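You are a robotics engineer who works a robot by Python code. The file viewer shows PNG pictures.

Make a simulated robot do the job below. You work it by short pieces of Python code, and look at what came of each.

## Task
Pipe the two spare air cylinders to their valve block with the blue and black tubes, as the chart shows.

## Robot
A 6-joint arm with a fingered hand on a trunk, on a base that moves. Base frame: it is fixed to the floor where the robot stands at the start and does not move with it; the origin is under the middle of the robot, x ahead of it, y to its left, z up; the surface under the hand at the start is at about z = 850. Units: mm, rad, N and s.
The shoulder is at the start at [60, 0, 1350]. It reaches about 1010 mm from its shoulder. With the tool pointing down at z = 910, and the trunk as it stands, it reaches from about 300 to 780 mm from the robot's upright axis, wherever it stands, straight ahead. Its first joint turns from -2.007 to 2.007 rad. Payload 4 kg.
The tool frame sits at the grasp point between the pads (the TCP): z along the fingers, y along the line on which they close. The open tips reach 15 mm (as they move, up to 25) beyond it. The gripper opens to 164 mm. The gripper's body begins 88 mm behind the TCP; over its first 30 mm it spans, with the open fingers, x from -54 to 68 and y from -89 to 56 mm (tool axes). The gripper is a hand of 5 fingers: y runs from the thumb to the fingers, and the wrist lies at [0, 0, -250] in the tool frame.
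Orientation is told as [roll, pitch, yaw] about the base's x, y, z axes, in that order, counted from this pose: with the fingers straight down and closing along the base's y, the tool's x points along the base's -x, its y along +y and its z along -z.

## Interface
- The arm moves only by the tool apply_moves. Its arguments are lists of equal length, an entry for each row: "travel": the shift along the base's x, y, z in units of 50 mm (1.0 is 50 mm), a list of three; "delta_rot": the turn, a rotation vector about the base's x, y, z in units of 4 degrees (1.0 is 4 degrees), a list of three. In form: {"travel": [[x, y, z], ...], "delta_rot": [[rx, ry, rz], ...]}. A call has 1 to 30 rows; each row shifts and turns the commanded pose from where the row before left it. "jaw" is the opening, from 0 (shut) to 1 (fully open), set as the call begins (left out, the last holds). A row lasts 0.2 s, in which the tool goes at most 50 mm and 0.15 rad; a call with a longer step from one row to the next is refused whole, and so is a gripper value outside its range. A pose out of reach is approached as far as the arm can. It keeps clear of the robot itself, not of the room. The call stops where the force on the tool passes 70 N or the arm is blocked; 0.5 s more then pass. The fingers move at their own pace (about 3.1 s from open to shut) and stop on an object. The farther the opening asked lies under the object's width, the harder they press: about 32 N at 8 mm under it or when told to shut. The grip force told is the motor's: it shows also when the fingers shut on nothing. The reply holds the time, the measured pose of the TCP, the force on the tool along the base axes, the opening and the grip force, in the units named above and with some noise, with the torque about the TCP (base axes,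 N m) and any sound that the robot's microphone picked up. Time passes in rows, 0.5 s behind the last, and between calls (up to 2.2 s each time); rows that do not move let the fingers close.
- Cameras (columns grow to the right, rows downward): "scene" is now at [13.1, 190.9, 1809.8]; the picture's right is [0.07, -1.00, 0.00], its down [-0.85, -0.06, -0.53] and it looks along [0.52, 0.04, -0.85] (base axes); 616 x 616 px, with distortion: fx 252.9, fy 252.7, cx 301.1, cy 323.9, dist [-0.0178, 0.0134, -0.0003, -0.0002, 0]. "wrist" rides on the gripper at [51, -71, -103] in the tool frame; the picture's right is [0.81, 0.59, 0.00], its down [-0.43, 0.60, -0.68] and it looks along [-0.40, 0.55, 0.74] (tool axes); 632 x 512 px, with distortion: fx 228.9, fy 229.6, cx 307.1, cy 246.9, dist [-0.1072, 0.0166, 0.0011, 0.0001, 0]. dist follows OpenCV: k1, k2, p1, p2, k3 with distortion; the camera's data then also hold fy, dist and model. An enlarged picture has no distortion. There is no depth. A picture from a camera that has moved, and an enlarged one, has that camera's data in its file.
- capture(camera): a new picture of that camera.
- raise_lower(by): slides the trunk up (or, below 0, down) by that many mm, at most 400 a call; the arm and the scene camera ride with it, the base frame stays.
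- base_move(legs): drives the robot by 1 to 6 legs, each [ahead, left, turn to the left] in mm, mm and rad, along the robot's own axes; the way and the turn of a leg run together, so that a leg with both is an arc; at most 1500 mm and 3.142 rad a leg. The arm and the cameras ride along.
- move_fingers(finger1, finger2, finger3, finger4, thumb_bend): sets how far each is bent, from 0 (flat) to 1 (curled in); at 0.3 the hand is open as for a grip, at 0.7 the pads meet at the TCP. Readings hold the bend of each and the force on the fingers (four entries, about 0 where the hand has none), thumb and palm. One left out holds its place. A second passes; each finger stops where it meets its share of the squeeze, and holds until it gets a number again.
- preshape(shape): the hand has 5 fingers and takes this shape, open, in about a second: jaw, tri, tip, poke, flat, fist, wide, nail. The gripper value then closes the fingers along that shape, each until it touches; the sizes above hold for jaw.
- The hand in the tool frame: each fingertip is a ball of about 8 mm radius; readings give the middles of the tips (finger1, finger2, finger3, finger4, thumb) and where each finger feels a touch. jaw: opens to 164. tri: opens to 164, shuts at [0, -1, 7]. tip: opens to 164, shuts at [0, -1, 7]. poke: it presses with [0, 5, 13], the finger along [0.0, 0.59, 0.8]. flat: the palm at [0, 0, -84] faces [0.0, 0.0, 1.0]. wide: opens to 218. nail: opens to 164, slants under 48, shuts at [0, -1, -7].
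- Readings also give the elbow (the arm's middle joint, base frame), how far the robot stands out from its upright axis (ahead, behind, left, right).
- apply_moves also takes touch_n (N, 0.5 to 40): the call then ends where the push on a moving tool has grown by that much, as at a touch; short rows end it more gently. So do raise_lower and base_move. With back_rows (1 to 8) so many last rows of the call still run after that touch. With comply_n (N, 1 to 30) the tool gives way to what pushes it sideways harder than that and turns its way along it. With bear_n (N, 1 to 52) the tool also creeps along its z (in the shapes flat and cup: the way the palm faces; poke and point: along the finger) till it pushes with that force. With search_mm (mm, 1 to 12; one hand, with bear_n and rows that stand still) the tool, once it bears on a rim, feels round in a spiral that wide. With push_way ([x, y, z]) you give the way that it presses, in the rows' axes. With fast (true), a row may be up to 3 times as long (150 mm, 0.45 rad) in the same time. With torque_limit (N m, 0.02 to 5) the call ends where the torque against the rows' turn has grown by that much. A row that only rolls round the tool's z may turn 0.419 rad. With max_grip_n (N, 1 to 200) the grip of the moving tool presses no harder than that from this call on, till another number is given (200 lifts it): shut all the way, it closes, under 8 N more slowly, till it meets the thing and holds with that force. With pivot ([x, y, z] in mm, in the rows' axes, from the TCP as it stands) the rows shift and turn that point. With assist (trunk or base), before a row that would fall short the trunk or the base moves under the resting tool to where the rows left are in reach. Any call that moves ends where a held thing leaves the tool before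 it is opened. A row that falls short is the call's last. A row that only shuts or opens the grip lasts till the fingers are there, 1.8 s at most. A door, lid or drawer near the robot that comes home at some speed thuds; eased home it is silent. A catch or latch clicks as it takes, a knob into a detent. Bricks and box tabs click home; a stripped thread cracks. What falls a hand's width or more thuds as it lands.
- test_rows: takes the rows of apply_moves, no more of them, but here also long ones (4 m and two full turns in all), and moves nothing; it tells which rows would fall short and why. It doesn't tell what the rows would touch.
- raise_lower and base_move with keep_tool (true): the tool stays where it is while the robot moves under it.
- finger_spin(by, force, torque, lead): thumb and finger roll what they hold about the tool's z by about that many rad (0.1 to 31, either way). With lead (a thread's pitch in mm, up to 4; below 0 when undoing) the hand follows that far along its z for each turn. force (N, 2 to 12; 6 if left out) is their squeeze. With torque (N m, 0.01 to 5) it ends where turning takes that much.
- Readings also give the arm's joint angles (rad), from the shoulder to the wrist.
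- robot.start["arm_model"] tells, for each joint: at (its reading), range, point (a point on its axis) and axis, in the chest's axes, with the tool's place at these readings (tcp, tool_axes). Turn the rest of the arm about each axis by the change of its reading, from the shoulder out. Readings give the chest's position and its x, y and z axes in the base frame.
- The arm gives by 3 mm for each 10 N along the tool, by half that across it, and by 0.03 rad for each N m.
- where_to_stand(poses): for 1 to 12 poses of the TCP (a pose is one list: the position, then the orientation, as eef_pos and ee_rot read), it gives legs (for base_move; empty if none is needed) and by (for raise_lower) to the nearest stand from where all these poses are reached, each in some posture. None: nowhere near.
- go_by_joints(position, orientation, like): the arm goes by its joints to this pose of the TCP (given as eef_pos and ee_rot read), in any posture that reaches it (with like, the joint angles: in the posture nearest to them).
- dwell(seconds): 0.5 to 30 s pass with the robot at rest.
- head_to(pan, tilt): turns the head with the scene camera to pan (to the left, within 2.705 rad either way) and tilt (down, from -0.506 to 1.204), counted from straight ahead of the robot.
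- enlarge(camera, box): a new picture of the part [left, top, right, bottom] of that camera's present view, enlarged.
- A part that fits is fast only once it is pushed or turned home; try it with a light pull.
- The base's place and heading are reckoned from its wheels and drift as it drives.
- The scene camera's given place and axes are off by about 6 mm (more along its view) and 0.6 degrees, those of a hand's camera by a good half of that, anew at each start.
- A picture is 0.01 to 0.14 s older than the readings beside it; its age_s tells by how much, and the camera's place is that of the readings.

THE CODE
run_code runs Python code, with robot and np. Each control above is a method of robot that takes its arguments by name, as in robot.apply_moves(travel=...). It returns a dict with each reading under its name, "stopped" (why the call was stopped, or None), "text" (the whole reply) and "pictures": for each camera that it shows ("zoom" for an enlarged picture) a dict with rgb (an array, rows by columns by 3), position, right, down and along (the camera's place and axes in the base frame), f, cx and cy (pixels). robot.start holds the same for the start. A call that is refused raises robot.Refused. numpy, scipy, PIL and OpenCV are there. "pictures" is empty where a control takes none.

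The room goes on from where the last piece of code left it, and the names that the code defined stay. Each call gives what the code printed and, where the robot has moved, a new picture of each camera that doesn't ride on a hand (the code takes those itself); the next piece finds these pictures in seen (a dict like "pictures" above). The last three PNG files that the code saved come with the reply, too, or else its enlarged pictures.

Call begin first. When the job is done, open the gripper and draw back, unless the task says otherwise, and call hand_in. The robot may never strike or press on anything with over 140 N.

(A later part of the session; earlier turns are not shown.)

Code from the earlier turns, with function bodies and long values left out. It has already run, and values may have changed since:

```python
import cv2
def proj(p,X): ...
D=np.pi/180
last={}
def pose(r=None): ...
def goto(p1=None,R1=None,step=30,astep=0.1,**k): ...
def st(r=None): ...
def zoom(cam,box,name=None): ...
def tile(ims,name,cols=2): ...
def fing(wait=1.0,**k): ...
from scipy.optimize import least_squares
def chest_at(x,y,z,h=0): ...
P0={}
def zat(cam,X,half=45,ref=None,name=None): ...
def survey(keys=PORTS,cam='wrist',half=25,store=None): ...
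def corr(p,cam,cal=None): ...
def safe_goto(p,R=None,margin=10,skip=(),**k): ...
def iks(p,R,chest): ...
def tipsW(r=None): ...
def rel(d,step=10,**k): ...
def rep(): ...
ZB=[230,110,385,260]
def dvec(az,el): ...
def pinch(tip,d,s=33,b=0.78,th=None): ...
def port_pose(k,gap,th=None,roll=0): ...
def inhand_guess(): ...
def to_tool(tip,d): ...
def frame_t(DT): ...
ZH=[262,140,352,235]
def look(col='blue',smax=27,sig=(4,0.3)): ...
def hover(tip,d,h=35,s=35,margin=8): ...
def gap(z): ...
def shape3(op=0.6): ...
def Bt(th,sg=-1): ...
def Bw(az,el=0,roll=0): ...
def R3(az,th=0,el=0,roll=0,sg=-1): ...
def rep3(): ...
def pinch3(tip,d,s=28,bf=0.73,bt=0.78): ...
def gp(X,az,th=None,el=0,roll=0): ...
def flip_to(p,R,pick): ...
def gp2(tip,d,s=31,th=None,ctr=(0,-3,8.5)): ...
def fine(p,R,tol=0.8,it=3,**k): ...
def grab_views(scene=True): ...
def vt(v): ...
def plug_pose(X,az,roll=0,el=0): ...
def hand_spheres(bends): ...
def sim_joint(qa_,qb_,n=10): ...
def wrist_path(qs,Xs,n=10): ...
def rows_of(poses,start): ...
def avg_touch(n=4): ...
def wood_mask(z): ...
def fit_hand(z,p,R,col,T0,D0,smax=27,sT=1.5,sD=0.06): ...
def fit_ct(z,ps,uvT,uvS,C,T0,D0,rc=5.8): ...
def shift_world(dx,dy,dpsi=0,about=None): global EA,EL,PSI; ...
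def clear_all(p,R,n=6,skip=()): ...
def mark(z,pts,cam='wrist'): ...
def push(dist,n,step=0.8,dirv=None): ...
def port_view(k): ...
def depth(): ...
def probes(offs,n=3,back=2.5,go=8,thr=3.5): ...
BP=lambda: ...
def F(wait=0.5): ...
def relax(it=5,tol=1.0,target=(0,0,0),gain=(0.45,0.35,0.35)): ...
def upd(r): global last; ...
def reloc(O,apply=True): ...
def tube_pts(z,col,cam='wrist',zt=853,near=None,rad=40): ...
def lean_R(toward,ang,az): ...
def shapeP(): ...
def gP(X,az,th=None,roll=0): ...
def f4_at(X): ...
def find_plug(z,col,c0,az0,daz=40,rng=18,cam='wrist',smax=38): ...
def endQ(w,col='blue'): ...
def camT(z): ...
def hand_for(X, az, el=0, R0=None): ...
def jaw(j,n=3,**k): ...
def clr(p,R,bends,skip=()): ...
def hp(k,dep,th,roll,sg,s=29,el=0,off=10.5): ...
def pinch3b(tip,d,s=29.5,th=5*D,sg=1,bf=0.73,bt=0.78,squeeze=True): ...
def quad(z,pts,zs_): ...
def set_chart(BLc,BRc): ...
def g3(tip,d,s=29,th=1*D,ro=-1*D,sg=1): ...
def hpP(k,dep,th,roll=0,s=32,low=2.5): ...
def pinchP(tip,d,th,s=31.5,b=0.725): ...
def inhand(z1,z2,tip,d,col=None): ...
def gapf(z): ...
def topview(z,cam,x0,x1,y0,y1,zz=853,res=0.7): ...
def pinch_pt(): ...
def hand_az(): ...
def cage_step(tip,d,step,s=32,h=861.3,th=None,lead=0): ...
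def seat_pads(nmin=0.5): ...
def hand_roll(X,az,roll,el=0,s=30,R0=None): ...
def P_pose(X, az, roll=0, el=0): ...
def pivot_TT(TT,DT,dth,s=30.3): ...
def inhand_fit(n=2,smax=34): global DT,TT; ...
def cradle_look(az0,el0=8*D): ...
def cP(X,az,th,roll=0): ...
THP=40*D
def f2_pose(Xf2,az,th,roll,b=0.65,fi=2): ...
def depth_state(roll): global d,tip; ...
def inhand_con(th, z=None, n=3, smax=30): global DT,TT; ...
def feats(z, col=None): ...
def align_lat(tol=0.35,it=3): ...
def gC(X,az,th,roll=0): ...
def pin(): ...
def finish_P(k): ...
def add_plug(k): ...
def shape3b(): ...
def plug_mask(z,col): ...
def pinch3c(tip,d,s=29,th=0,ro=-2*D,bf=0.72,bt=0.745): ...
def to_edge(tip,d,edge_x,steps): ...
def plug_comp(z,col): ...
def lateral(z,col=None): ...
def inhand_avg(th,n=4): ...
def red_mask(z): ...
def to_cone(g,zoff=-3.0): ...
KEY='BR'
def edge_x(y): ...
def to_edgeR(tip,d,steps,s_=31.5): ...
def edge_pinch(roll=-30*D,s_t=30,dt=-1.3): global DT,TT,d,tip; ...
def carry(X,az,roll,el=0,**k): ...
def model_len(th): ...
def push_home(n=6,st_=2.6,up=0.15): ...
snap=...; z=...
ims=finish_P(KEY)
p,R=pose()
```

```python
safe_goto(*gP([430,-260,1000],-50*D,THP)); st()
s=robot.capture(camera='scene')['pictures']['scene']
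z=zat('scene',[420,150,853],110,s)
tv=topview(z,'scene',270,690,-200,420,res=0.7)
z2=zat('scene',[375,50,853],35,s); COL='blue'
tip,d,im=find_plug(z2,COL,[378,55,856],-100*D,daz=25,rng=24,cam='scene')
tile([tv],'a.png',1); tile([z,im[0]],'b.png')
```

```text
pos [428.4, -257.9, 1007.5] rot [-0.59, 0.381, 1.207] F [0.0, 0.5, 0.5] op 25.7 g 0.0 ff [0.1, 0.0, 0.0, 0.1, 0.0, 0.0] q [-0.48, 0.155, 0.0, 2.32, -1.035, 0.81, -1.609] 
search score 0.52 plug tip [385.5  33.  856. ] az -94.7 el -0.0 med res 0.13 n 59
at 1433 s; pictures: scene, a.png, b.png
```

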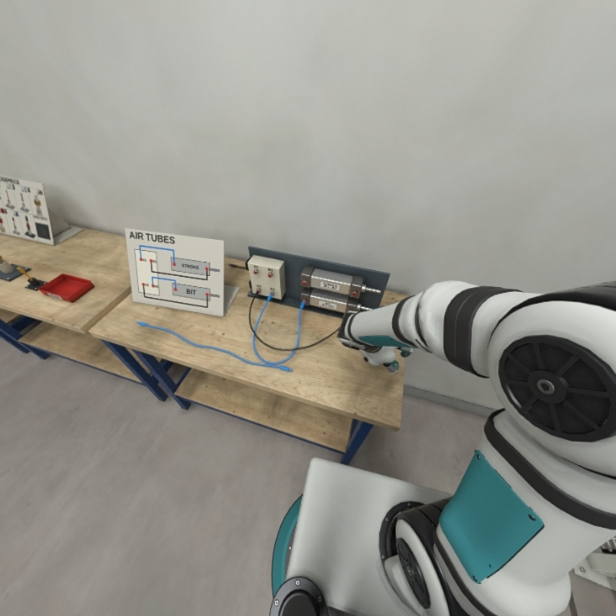

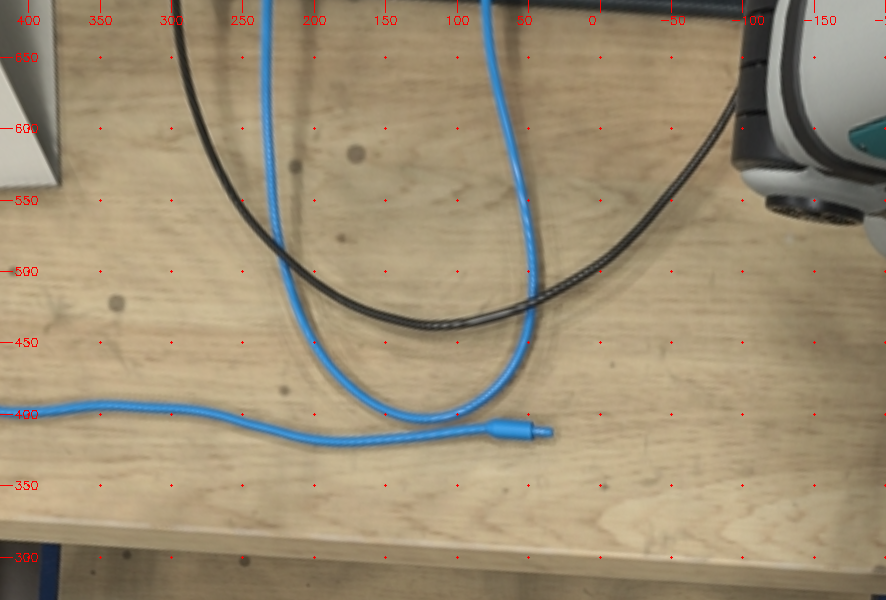

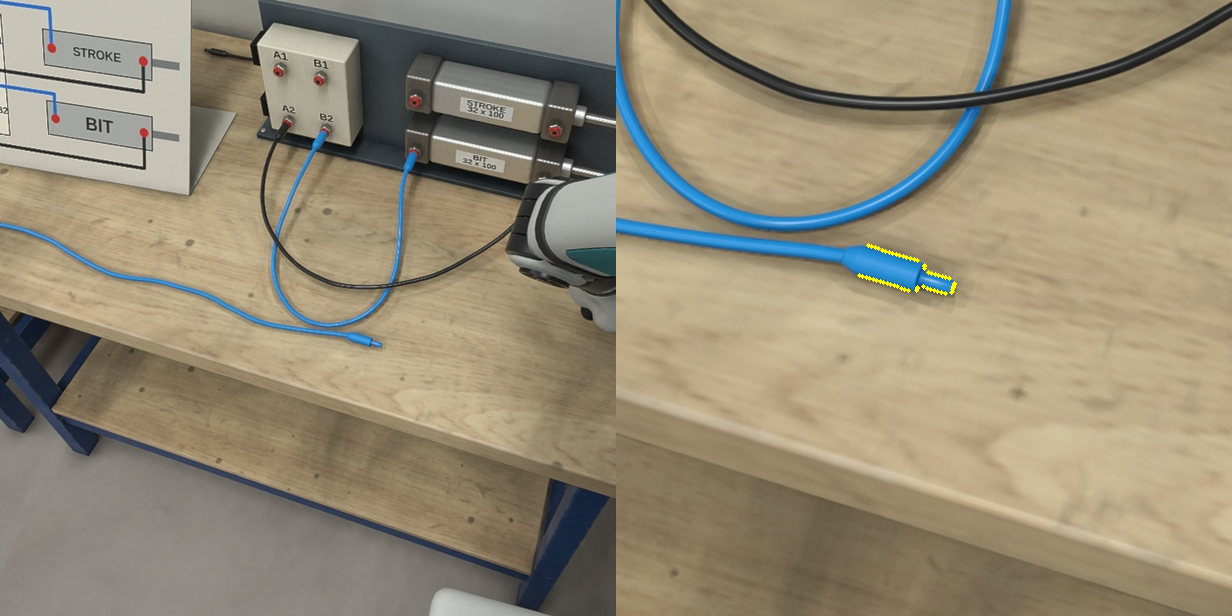

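```python
KEY='SL'
c0=np.array(last['chest position']); print(c0)
for dy,cz in ((0,1150),(0,1250),(150,1150),(150,1250),(150,1050)):
    c2=chest_at(c0[0],c0[1]+dy,cz)
    for nm,(p,R) in dict(cage=gP([388,65,862],-92*D,THP),edge=f2_pose([320,65,862.3],-92*D,THP,30*D,fi=4),mid=gP([450,20,940],-45*D,37*D),first=gP(P0['SL']-EA*40,PSI,35*D),cone=gC(P0['SL']-EA*36,PSI,43*D)).items():
        print(dy,cz,nm,np.round(iks(p,R,c2),2).tolist())
```

```text
[ -66.2 -310.9 1152.1]
0 1150 cage []
0 1150 edge [[-1.19, 0.94, 1.55, -0.64, 1.32, -0.4], [-1.19, 0.94, 1.55, 2.5, -1.32, 2.74]]
0 1150 mid [[-0.9, 0.66, 1.69, -0.77, 1.03, -1.59], [-0.9, 0.66, 1.69, 2.37, -1.03, 1.55]]
0 1150 first [[-0.67, 0.67, 1.44, -0.67, 0.68, -2.57], [-0.67, 0.67, 1.44, 2.47, -0.68, 0.57]]
0 1150 cone [[-0.7, 0.65, 1.53, -0.98, 0.61, -2.26], [-0.7, 0.65, 1.53, 2.16, -0.61, 0.88]]
0 1250 cage []
0 1250 edge [[-1.19, 1.17, 1.43, -0.66, 1.24, -0.34], [-1.19, 1.17, 1.43, 2.48, -1.24, 2.81]]
0 1250 mid [[-0.9, 0.86, 1.66, -0.85, 0.92, -1.45], [-0.9, 0.86, 1.66, 2.29, -0.92, 1.69]]
0 1250 first [[-0.67, 0.82, 1.46, -0.84, 0.55, -2.36], [-0.67, 0.82, 1.46, 2.3, -0.55, 0.78]]
0 1250 cone [[-0.7, 0.82, 1.54, -1.22, 0.53, -1.98], [-0.7, 0.82, 1.54, 1.92, -0.53, 1.16]]
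150 1150 cage [[-0.77, 0.82, 1.68, -0.49, 1.23, -1.09], [-0.77, 0.82, 1.68, 2.65, -1.23, 2.06]]
150 1150 edge [[-1.06, 0.72, 2.04, -0.8, 1.08, -0.26], [-1.06, 0.72, 2.04, 2.34, -1.08, 2.88]]
150 1150 mid [[-0.69, 0.44, 2.08, -0.96, 0.82, -1.55], [-0.69, 0.44, 2.08, 2.18, -0.82, 1.59]]
150 1150 first [[-0.45, 0.46, 1.77, -0.7, 0.46, -2.68], [-0.45, 0.46, 1.77, 2.44, -0.46, 0.46]]
150 1150 cone [[-0.48, 0.45, 1.86, -1.18, 0.39, -2.2], [-0.48, 0.45, 1.86, 1.96, -0.39, 0.94]]
150 1250 cage [[-0.77, 1.05, 1.58, -0.52, 1.12, -1.02], [-0.77, 1.05, 1.58, 2.62, -1.12, 2.12]]
150 1250 edge [[-1.06, 0.99, 1.92, -0.86, 0.98, -0.13]]
150 1250 mid [[-0.69, 0.68, 2.04, -1.14, 0.72, -1.3], [-0.69, 0.68, 2.04, 2.0, -0.72, 1.84]]
150 1250 first [[-0.45, 0.64, 1.79, -1.06, 0.34, -2.3], [-0.45, 0.64, 1.79, 2.09, -0.34, 0.85]]
150 1250 cone [[-0.48, 0.64, 1.86, -1.67, 0.37, -1.67], [-0.48, 0.64, 1.86, 1.47, -0.37, 1.47]]
150 1050 cage [[-0.77, 0.63, 1.7, -0.47, 1.37, -1.17], [-0.77, 0.63, 1.7, 2.67, -1.37, 1.98]]
150 1050 edge [[-1.06, 0.48, 2.09, -0.74, 1.22, -0.41], [-1.06, 0.48, 2.09, 2.4, -1.22, 2.73]]
150 1050 mid [[-0.69, 0.25, 2.04, -0.81, 0.97, -1.78], [-0.69, 0.25, 2.04, 2.33, -0.97, 1.36]]
150 1050 first [[-0.45, 0.34, 1.68, -0.5, 0.64, -2.92], [-0.45, 0.34, 1.68, 2.64, -0.64, 0.23]]
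150 1050 cone [[-0.48, 0.31, 1.79, -0.8, 0.52, -2.62], [-0.48, 0.31, 1.79, 2.34, -0.52, 0.52]]
at 1433 s; pictures: none, as the robot has not moved
```

```python
safe_goto(*gP([430,-200,1060],-30*D,36*D))
upd(robot.base_move(legs=[[0,150,0]])); print(last['stopped'],last['robot x, y, heading'])
upd(robot.raise_lower(by=60)); st()
O=[]; print(survey(keys=['A1','B1','SL','SR'],cam='scene',half=12,store=O)); reloc(O)
O=[]
for off in ([-110,0,20],[-70,25,5],[-70,-25,5],[-62,0,-15]):
    safe_goto(*gP(P0['SL']+BP().T@np.array(off,float),PSI,33*D)); print(survey(keys=['SL','B1','A1'],store=O),np.round(last['joint angles'],2))
reloc(O,apply=False)
for k in ('SL','B1'):
    oo=[o for o in O if o['k']==k]
    if len(oo)>1:
        s=least_squares(lambda X:np.concatenate([proj(corr(o['p'],'wrist'),X)-o['uv'] for o in oo]),P0[k]); print(k,BP()@(s.x-P0[k]),s.fun)
w=robot.capture(camera='wrist')['pictures']['wrist']; tile([w,zoom('wrist',ZH)],'a.png')
```

```text
None [-68.1, -158.1, 0.003]
pos [427.4, -47.0, 1127.6] rot [-0.536, 0.358, 1.577] F [0.2, 0.0, -0.4] op 25.7 g 0.0 ff [0.0, 0.1, 0.0, 0.0, 0.1, 0.0] q [-0.538, -0.037, 0.0, 2.321, -0.887, 0.733, -2.059] 
['A1', 'B1']
reloc [-0.6  3.   0.  -0. ] res [-0.1 -0.1  0.1  0.1]
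['SL', 'B1', 'A1'] [-0.5  0.4  0.   2.  -0.9  0.4 -2.4]
['SL'] [-0.5  0.5  0.   1.8 -0.8  0.4 -2.5]
['SL'] [-0.4  0.5  0.   1.9 -0.9  0.3 -2.5]
[] [-0.5  0.6  0.   1.8 -0.9  0.4 -2.4]
reloc [-0.3 -0.8 -1.2  0.9] res [-0.6  0.9  0.8  1.1  0.5 -0.7 -1.6 -1.3  0.6 -0.4]
SL [-2.6 -1.2  5.9] [-0.9  1.   1.  -5.7 -0.3  5. ]
at 1441 s; pictures: scene, a.png
```

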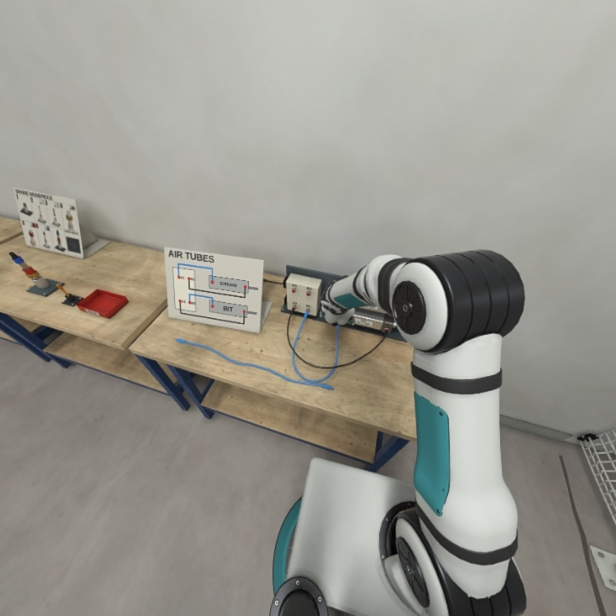

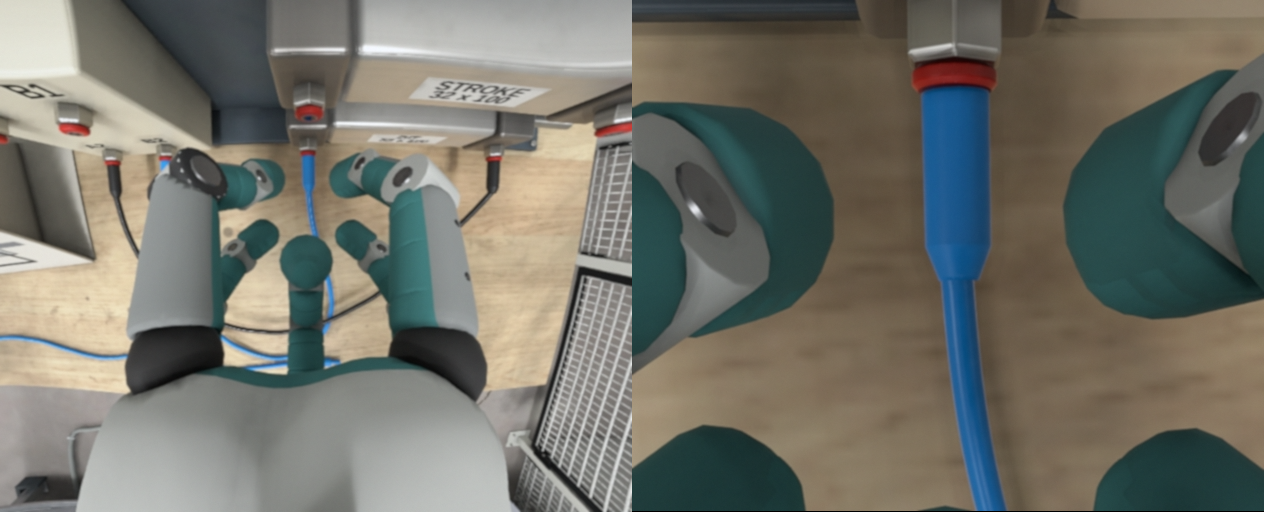

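```python
reloc(O)
safe_goto(*gP(P0['SL']+BP().T@np.array([-130,0,10.]),PSI,33*D))
safe_goto(*gP([440,40,980],-50*D,38*D)); safe_goto(*gP([386,66,910],-94*D,THP)); st()
w=robot.capture(camera='wrist')['pictures']['wrist']
z=zoom('wrist',ZB); tip,d,im=find_plug(z,COL,[388,62,856],-95*D,daz=15,rng=12)
tv=topview(w,'wrist',270,440,-80,120,zz=850,res=0.35)
tile([w,im[0],tv],'a.png')
```

```text
reloc [-0.3 -0.8 -1.2  0.9] res [-0.6  0.9  0.8  1.1  0.5 -0.7 -1.6 -1.3  0.6 -0.4]
pos [388.4, 70.2, 915.3] rot [-0.59, 0.395, 0.448] F [-0.3, 0.9, -0.2] op 25.7 g 0.1 ff [0.0, 0.0, 0.0, 0.0, 0.0, 0.1] q [-0.756, 0.846, 0.0, 1.669, -0.475, 1.218, -1.073] 
search score 0.48 plug tip [386.4  32.8 856. ] az -93.6 el 0.0 med res 0.09 n 57
at 1446 s; pictures: scene, a.png
```

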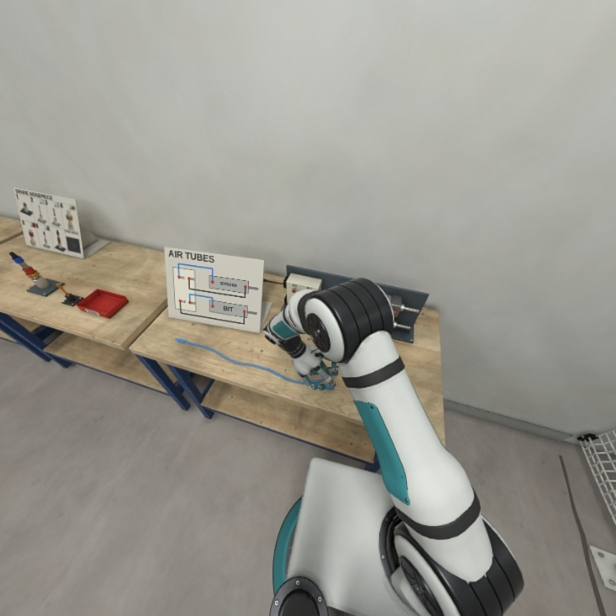

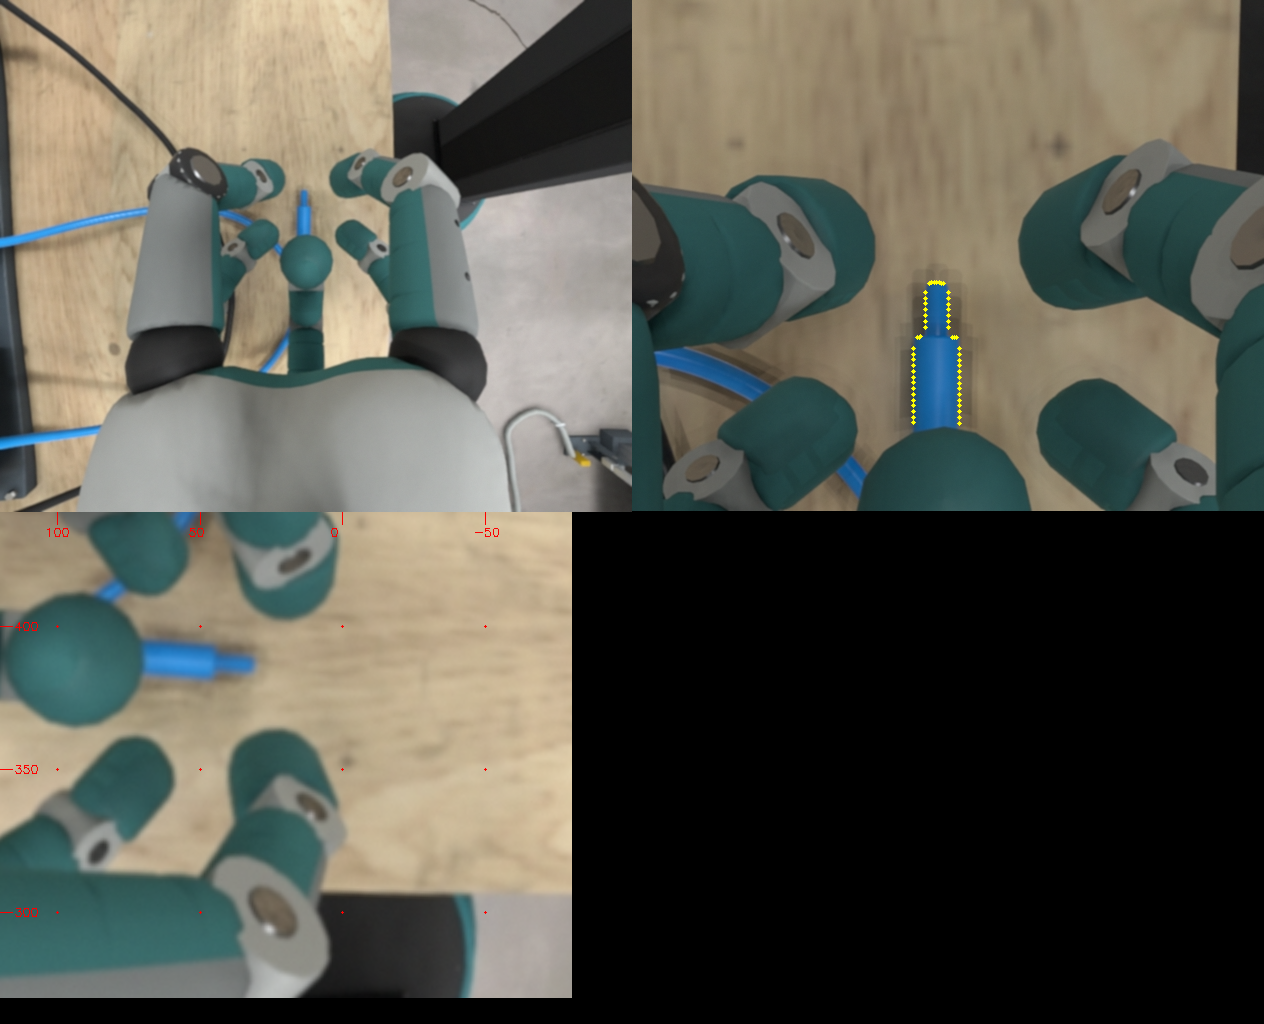

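```python
fing(finger2=0.65,finger4=0.65,finger1=0.578,thumb_bend=0.578,wait=0.5)
ims=[]
p1,R1=gP(tip-d*33+[-1,0,22],np.arctan2(d[1],d[0]),THP); fine(p1,R1,it=2)
for stp in (-1,-12,-12,-12):
    az=np.arctan2(d[1],d[0]); s_=33.5+np.clip((-90-az/D)*0.8,-3,6)
    o=cage_step(tip,d,stp,s=s_,h=862.3)
    if o is None: break
    tip,d,im=o; ims.append(cv2.resize(im,None,fx=0.7,fy=0.7))
    if abs(np.arctan2(d[1],d[0])/D+90)>18: break
tile(ims,'a.png')
```

```text
{'finger2': 0.65, 'finger4': 0.65, 'finger1': 0.578, 'thumb_bend': 0.578} -> [0.57, 0.65, 1.0, 0.65, 0.57] [[32.4, -10.6, 6.8], [11.3, 15.5, 6.6], [12.0, -16.5, -45.7], [-16.9, -4.4, 6.1], [-0.1, -33.9, 6.3]] [0.0, 0.0, 0.1, 0.0, 0.0, 0.1] 25.3 
search score 0.34 plug tip [385.3  33.  856. ] az -94.6 el 0.0 med res 0.09 n 59
   pads [387.1  70.7 861.7] ff [0.1, 0.0, 0.1, 0.0, 0.0, 0.0] s 37.7 off 1.2 clr (135.3, 'plugBL', 'f4.0')
search score 0.26 plug tip [382.   33.2 856. ] az -88.1 el 0.0 med res 0.04 n 55
   pads [375.7  73.9 861.4] ff [0.0, 0.1, 0.0, 0.0, 0.0, 0.0] s 40.9 off 5.0 clr (141.4, 'plugBL', 'f4.0')
search score 0.49 plug tip [370.7  33.5 856. ] az -93.3 el 0.0 med res 0.08 n 51
   pads [365.6  69.3 861.2] ff [0.0, 0.0, 0.0, 0.0, 0.1, 0.0] s 35.5 off 7.1 clr (150.9, 'plugBL', 'f4.0')
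search score 0.30 plug tip [364.   34.3 856. ] az -94.7 el 0.0 med res 0.09 n 52
   pads [363.5  72.  861. ] ff [0.0, 0.0, 0.0, 0.1, 0.0, 0.1] s 37.5 off 3.6 clr (161.2, 'plugBL', 'f4.0')
at 1453 s; pictures: scene, a.png
```

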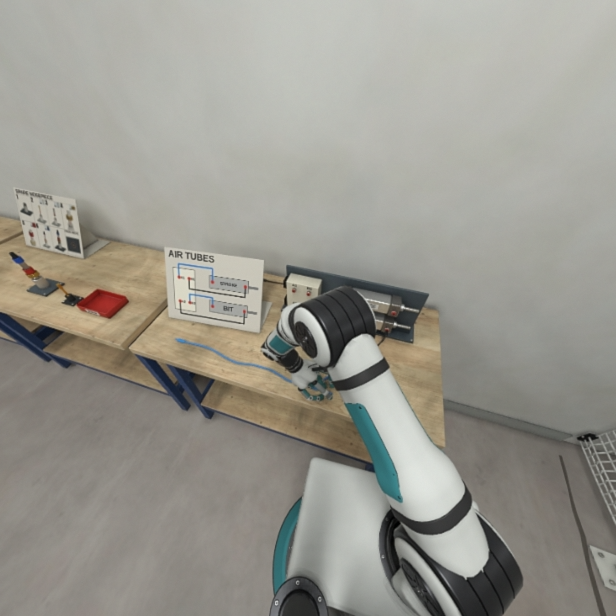

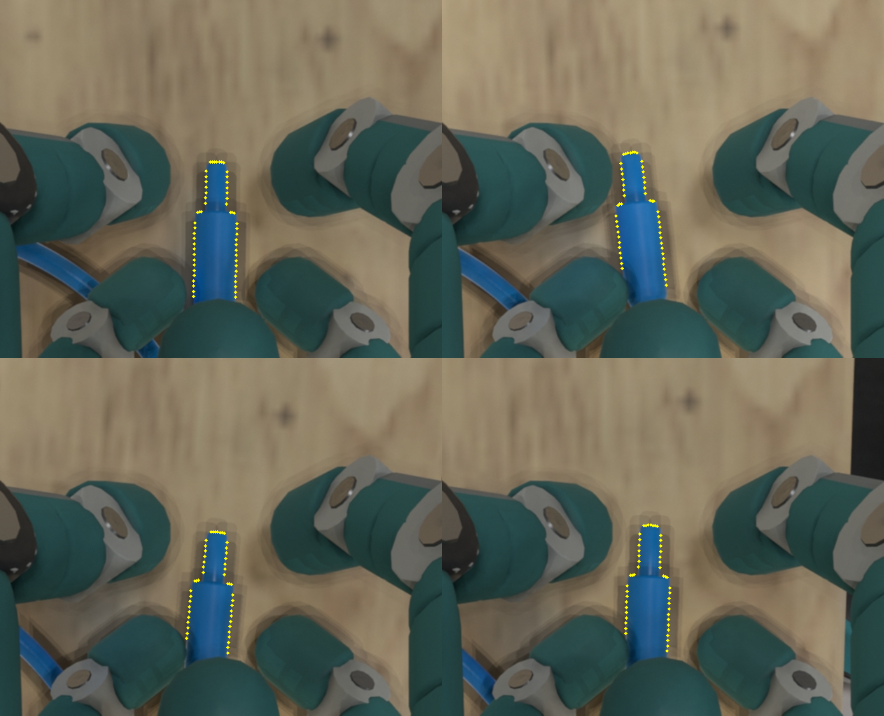

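```python
ims=[]
for i in range(7):
    az=np.arctan2(d[1],d[0]); s_=35+np.clip((-93-az/D)*0.8,-3,7)
    if (tip-d*31)[0]<326: break
    o=cage_step(tip,d,-14,s=s_,h=862.6)
    if o is None: break
    tip,d,im=o; ims.append(cv2.resize(im,None,fx=0.6,fy=0.6))
    if abs(np.arctan2(d[1],d[0])/D+90)>18: break
z=zoom('wrist',ZB); tv=topview(z,'wrist',280,350,-20,70,zz=850,res=0.2)
tile(ims,'a.png',3); tile([z,tv],'b.png')
```

```text
search score 0.45 plug tip [348.9  38.6 856. ] az -100.8 el 0.0 med res 0.09 n 51
   pads [350.8  72.6 860.6] ff [0.0, 0.0, 0.0, 0.1, 0.0, 0.1] s 33.7 off 4.5 clr (164.5, 'plugBL', 'f4.0')
search score 0.86 plug tip [337.9  39.4 856. ] az -104.7 el 0.0 med res 0.08 n 59
   pads [344.   84.5 861.8] ff [0.1, 0.0, 0.1, 0.1, 0.1, 0.0] s 45.1 off 5.6 clr (172.8, 'plugBL', 'f4.0')
search score 0.88 plug tip [327.   40.6 856. ] az -109.2 el 0.0 med res 0.06 n 59
   pads [334.3  84.8 861.1] ff [0.0, 0.0, 0.0, 0.5, 0.0, 0.0] s 44.1 off 7.6 clr (176.9, 'plugB2', 'body')
at 1458 s; pictures: scene, a.png, b.png
```

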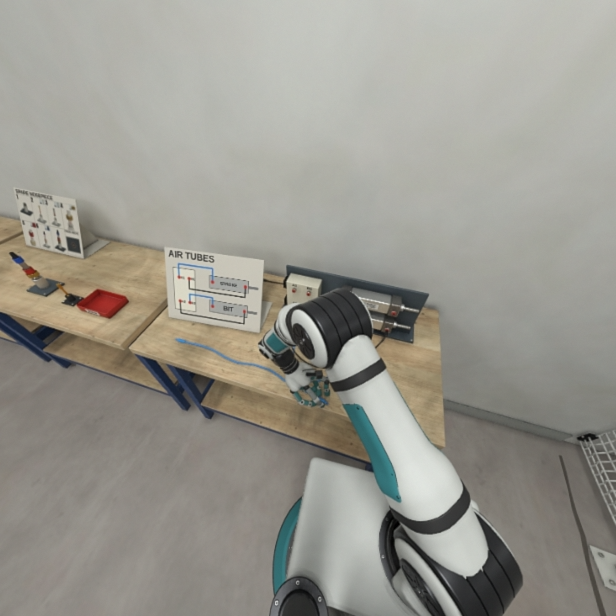

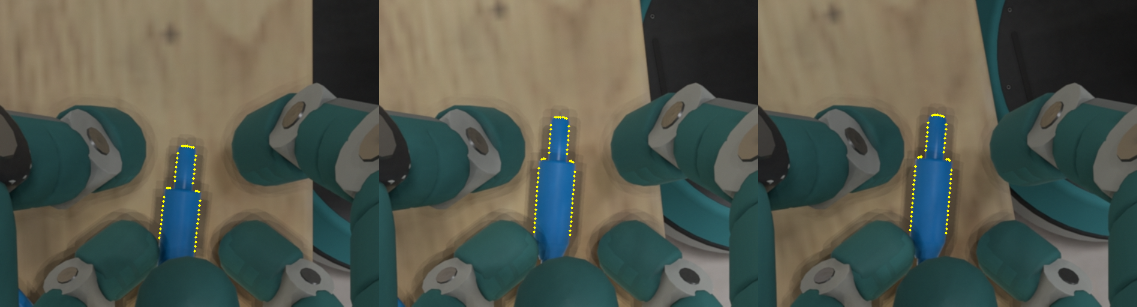

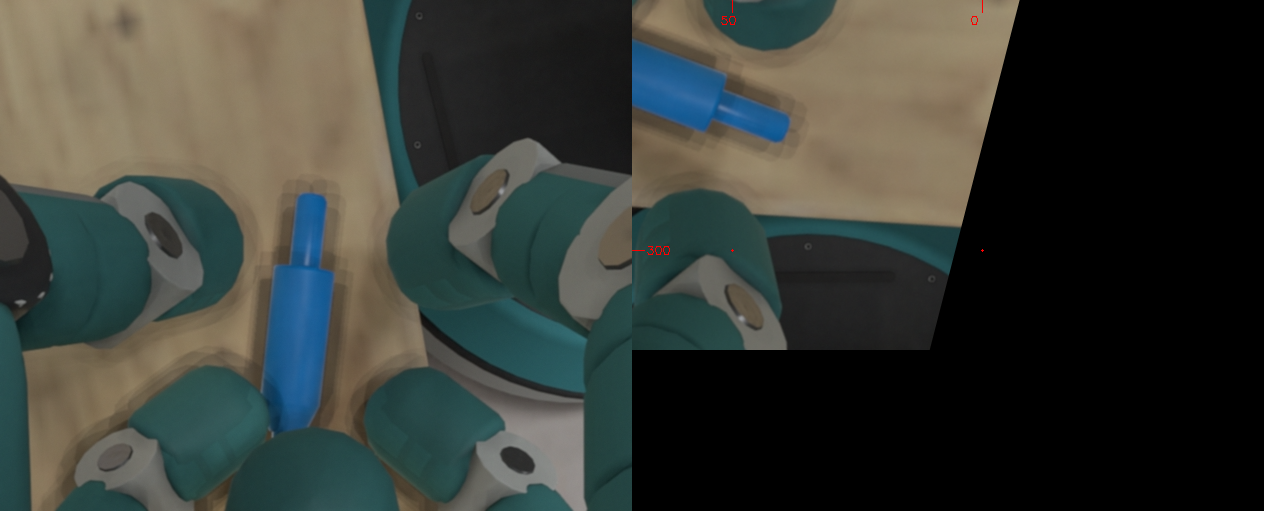

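```python
def edge_x(y): return 307.2+0.066*(y-45)
rel([3,0,0],2); rel([0,0,25],6)
safe_goto(*gP([352,150,925],-98*D,THP)); st()
w=robot.capture(camera='wrist')['pictures']['wrist']
fing(finger2=0.55,finger4=0.55,wait=0.3)
z=zoom('wrist',[190,60,430,300]); tv=topview(z,'wrist',290,420,20,230,zz=853,res=0.35)
tile([z,tv],'a.png')
```

```text
pos [353.3, 151.6, 934.3] rot [-0.592, 0.388, 0.363] F [0.0, 0.0, 0.1] op 25.3 g 0.1 ff [0.0, 0.0, 0.0, 0.0, 0.0, 0.1] q [-0.876, 0.901, 0.0, 1.499, -0.34, 1.372, -0.995] 
Traceback (most recent call last):
  File "code232", line 5, in <module>
    fing(finger2=0.55,finger4=0.55,wait=0.3)
    ~~~~^^^^^^^^^^^^^^^^^^^^^^^^^^^^^^^^^^^^
  File "code7", line 3, in fing
    if wait: r=upd(robot.dwell(seconds=wait))
                   ~~~~~~~~~~~^^^^^^^^^^^^^^
Refused: 0.3 is not a number from 0.5 to 30
at 1462 s; pictures: scene
```

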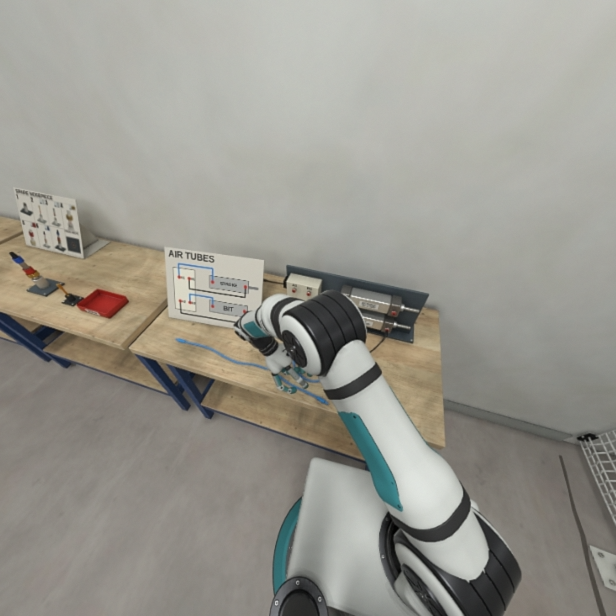

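```python
z=zoom('wrist',[190,60,430,300]); tv=topview(z,'wrist',290,420,20,230,zz=853,res=0.35)
s=robot.capture(camera='scene')['pictures']['scene']; z2=zat('scene',[370,200,853],70,s); tv2=topview(z2,'scene',280,480,0,420,res=0.67)
tile([z,tv,z2,tv2],'a.png')
```

```text
at 1462 s; pictures: a.png
```

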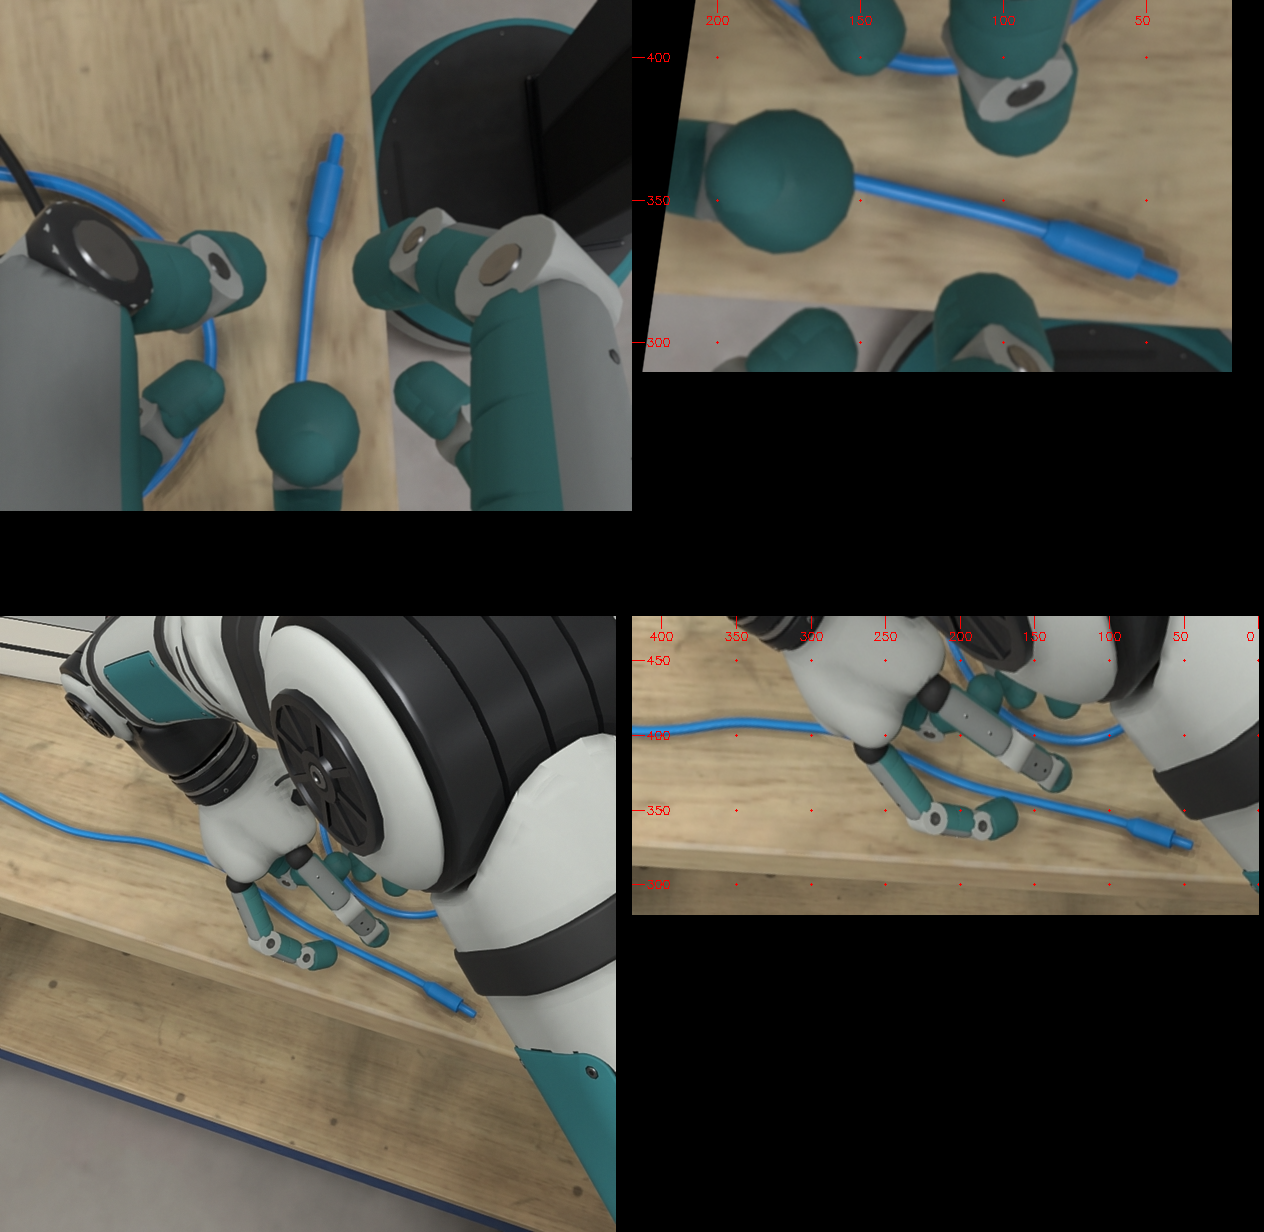

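```python
upd(robot.move_fingers(finger2=0.65,finger4=0.65))
p1,R1=gP([355,140,872],-94*D,THP); fine(p1,R1,it=2)
r=rel([0,0,-14],0.8,touch_n=1.5); print(r['stopped'],tipsW()[[1,3]],last['finger forces'])
rel([0,0,0.9],1); print(tipsW()[[1,3]],last['finger forces'])
ims=[zoom('wrist',[200,20,420,260])]
for i in range(2):
    r=rel([-14,0,0],2.5,touch_n=4); print(r['stopped'],tipsW()[[1,3]],last['finger forces']); ims.append(zoom('wrist',[200,20,420,260]))
tile(ims,'a.png')
```

```text
stopped in row 15: the force on the tool changed by as much as was asked; the commanded pose now lies on the row's line, as far along as the tool got [[336.8 142.6 859.6]
 [372.  140.7 860.2]] [0.0, 0.2, 0.0, 0.6, 0.0, 0.0]
[[338.6 142.1 859.2]
 [372.6 140.2 859.7]] [0.0, 0.0, 0.1, 0.0, 0.0, 0.0]
None [[324.8 142.3 859.7]
 [359.1 140.2 860.4]] [0.1, 0.0, 0.0, 0.1, 0.1, 0.1]
None [[310.9 143.8 860.1]
 [345.2 141.7 860.8]] [0.1, 0.0, 0.1, 0.1, 0.1, 0.0]
at 1473 s; pictures: scene, a.png
```

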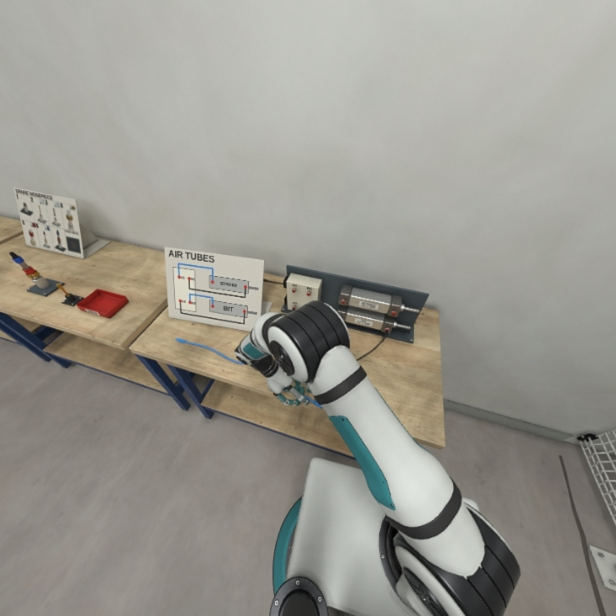

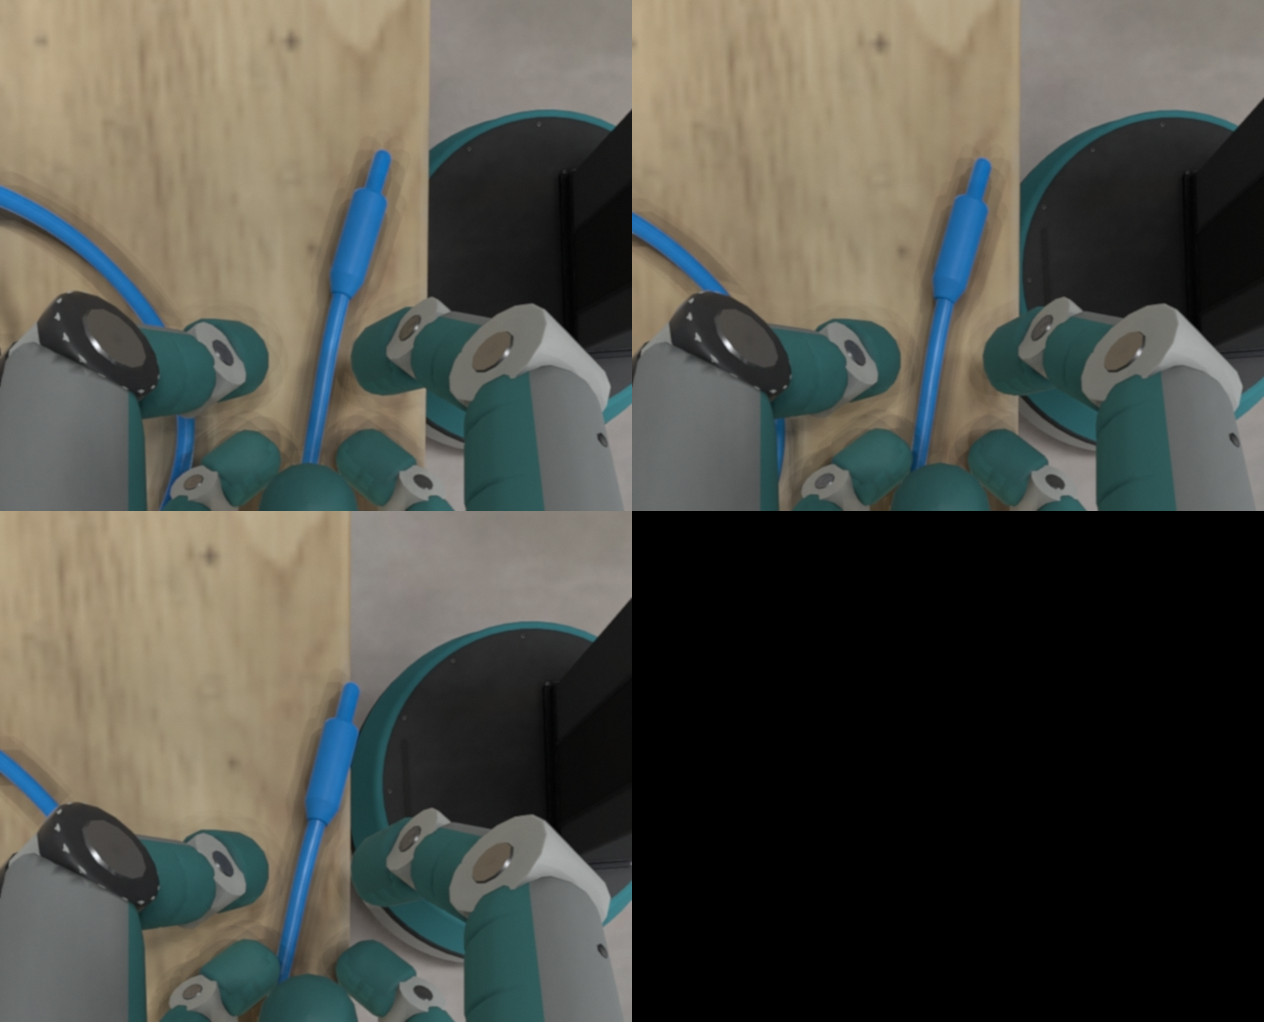

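```python
rel([5,0,0],2); rel([0,0,20],5)
fine(*gP([322,78,885],-102*D,THP,10*D),it=1); 
z=zoom('wrist',ZB); tip,d,im=find_plug(z,COL,[316,70,856],-107*D,daz=15,rng=15)
Xa=tip-d*31; print(Xa,'from edge',Xa[0]-edge_x(Xa[1]))
ch=(np.array(last['chest position']),np.array(last['chest axes']).T)
for ro in (12,22,30): print(np.round(iks(*f2_pose([324,70,862.3],-106*D,THP,ro*D,fi=4),ch),2))
tile(im,'a.png')
```

```text
search score 0.47 plug tip [309.7  45.8 856. ] az -108.3 el -0.0 med res 0.08 n 47
[319.4  75.2 856. ] from edge 10.225062136285601
[[-0.9  0.9  1.8 -0.5  1.1 -0.6]
 [-0.9  0.9  1.8  2.7 -1.1  2.5]]
[[-0.9  0.9  1.8 -0.6  1.1 -0.4]
 [-0.9  0.9  1.8  2.6 -1.1  2.8]]
[[-1.   0.9  1.8 -0.7  1.1 -0.2]
 [-1.   0.9  1.8  2.5 -1.1  2.9]]
at 1477 s; pictures: scene, a.png
```

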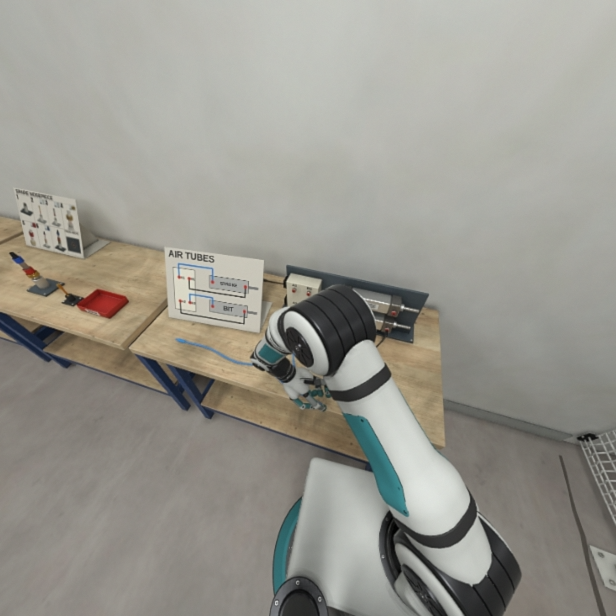

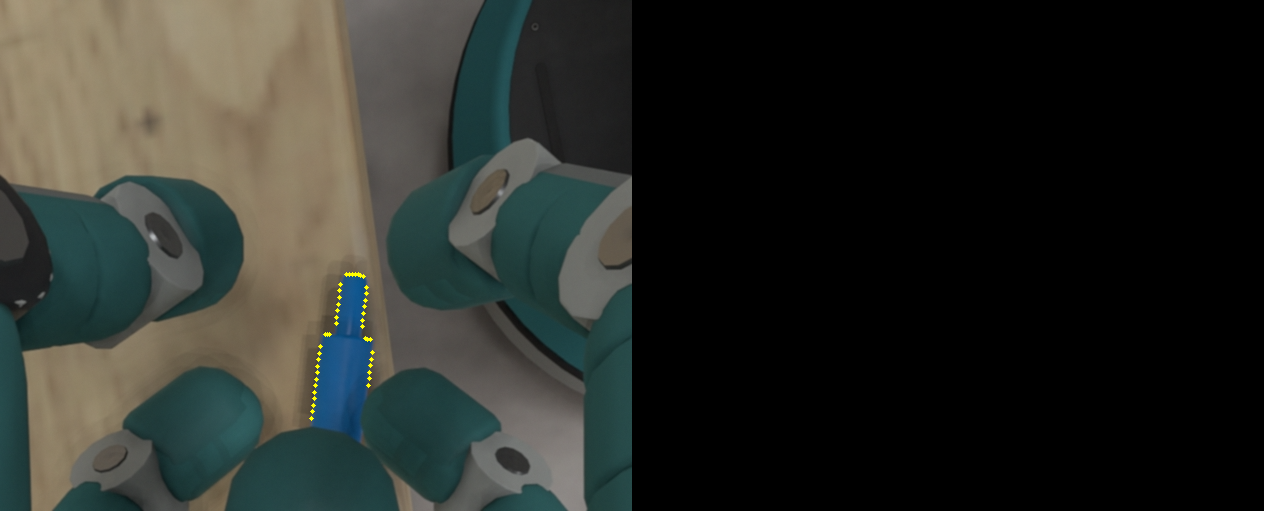

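```python
def to_edgeG(tip,d,steps,s_=31.5,side=-1,azlim=(-112,-84),h=862.3):
    # side -1: plug points to -y, finger4 pushes; side +1: plug points to +y, finger2 pushes
    ims=[]; fi=4 if side<0 else 2
    for tx,ro in steps:
        az=np.arctan2(d[1],d[0]); Xa=tip-d*s_; hz=np.clip(az,azlim[0]*D,azlim[1]*D); n=-side*np.array([-d[1],d[0],0])
        Xt=Xa+n*(min(edge_x(Xa[1])+tx-Xa[0],3)/n[0]); Xf=Xt+n*12.6; Xf[2]=h; p1,R1=f2_pose(Xf,hz,THP,-side*ro*D,fi=fi)
        if pose()[0][2]-p1[2]>12: goto(p1+[0,0,10],R1,step=8)
        goto(p1,R1,step=2.5,astep=0.06)
        z=zoom('wrist',ZB); tip,d,im=find_plug(z,COL,Xt+d*(s_-27),az,daz=15,rng=9); ims.append(cv2.resize(im[0],None,fx=0.7,fy=0.7))
        print('   from edge %.1f'%((tip-d*31)[0]-edge_x((tip-d*31)[1])),'pads',tipsW()[1],tipsW()[3],last['finger forces'])
        if abs(np.arctan2(d[1],d[0])-az)>12*D: break
    return tip,d,ims
tip,d,ims=to_edgeG(tip,d,[(13,10),(8,18),(5,26)])
tile(ims+[zoom('wrist',ZH)],'a.png')
```

```text
search score 0.46 plug tip [308.8  48.  856. ] az -108.3 el 0.0 med res 0.10 n 49
   from edge 9.2 pads [302.3  80.2 855. ] [334.5  69.9 861.5] [0.0, 0.1, 0.0, 0.1, 0.1, 0.0]
search score 0.29 plug tip [307.2  47.  856. ] az -108.5 el -0.0 med res 0.08 n 49
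   from edge 7.8 pads [298.5  85.4 854.1] [329.4  75.3 865.3] [0.0, 0.0, 0.0, 0.1, 0.0, 0.1]
search score 0.54 plug tip [302.9  49.4 856. ] az -111.1 el 0.0 med res 0.09 n 46
   from edge 4.7 pads [299.   84.4 845.3] [326.6  75.1 859.6] [0.0, 0.0, 0.1, 0.2, 0.0, 0.0]
at 1482 s; pictures: scene, a.png
```

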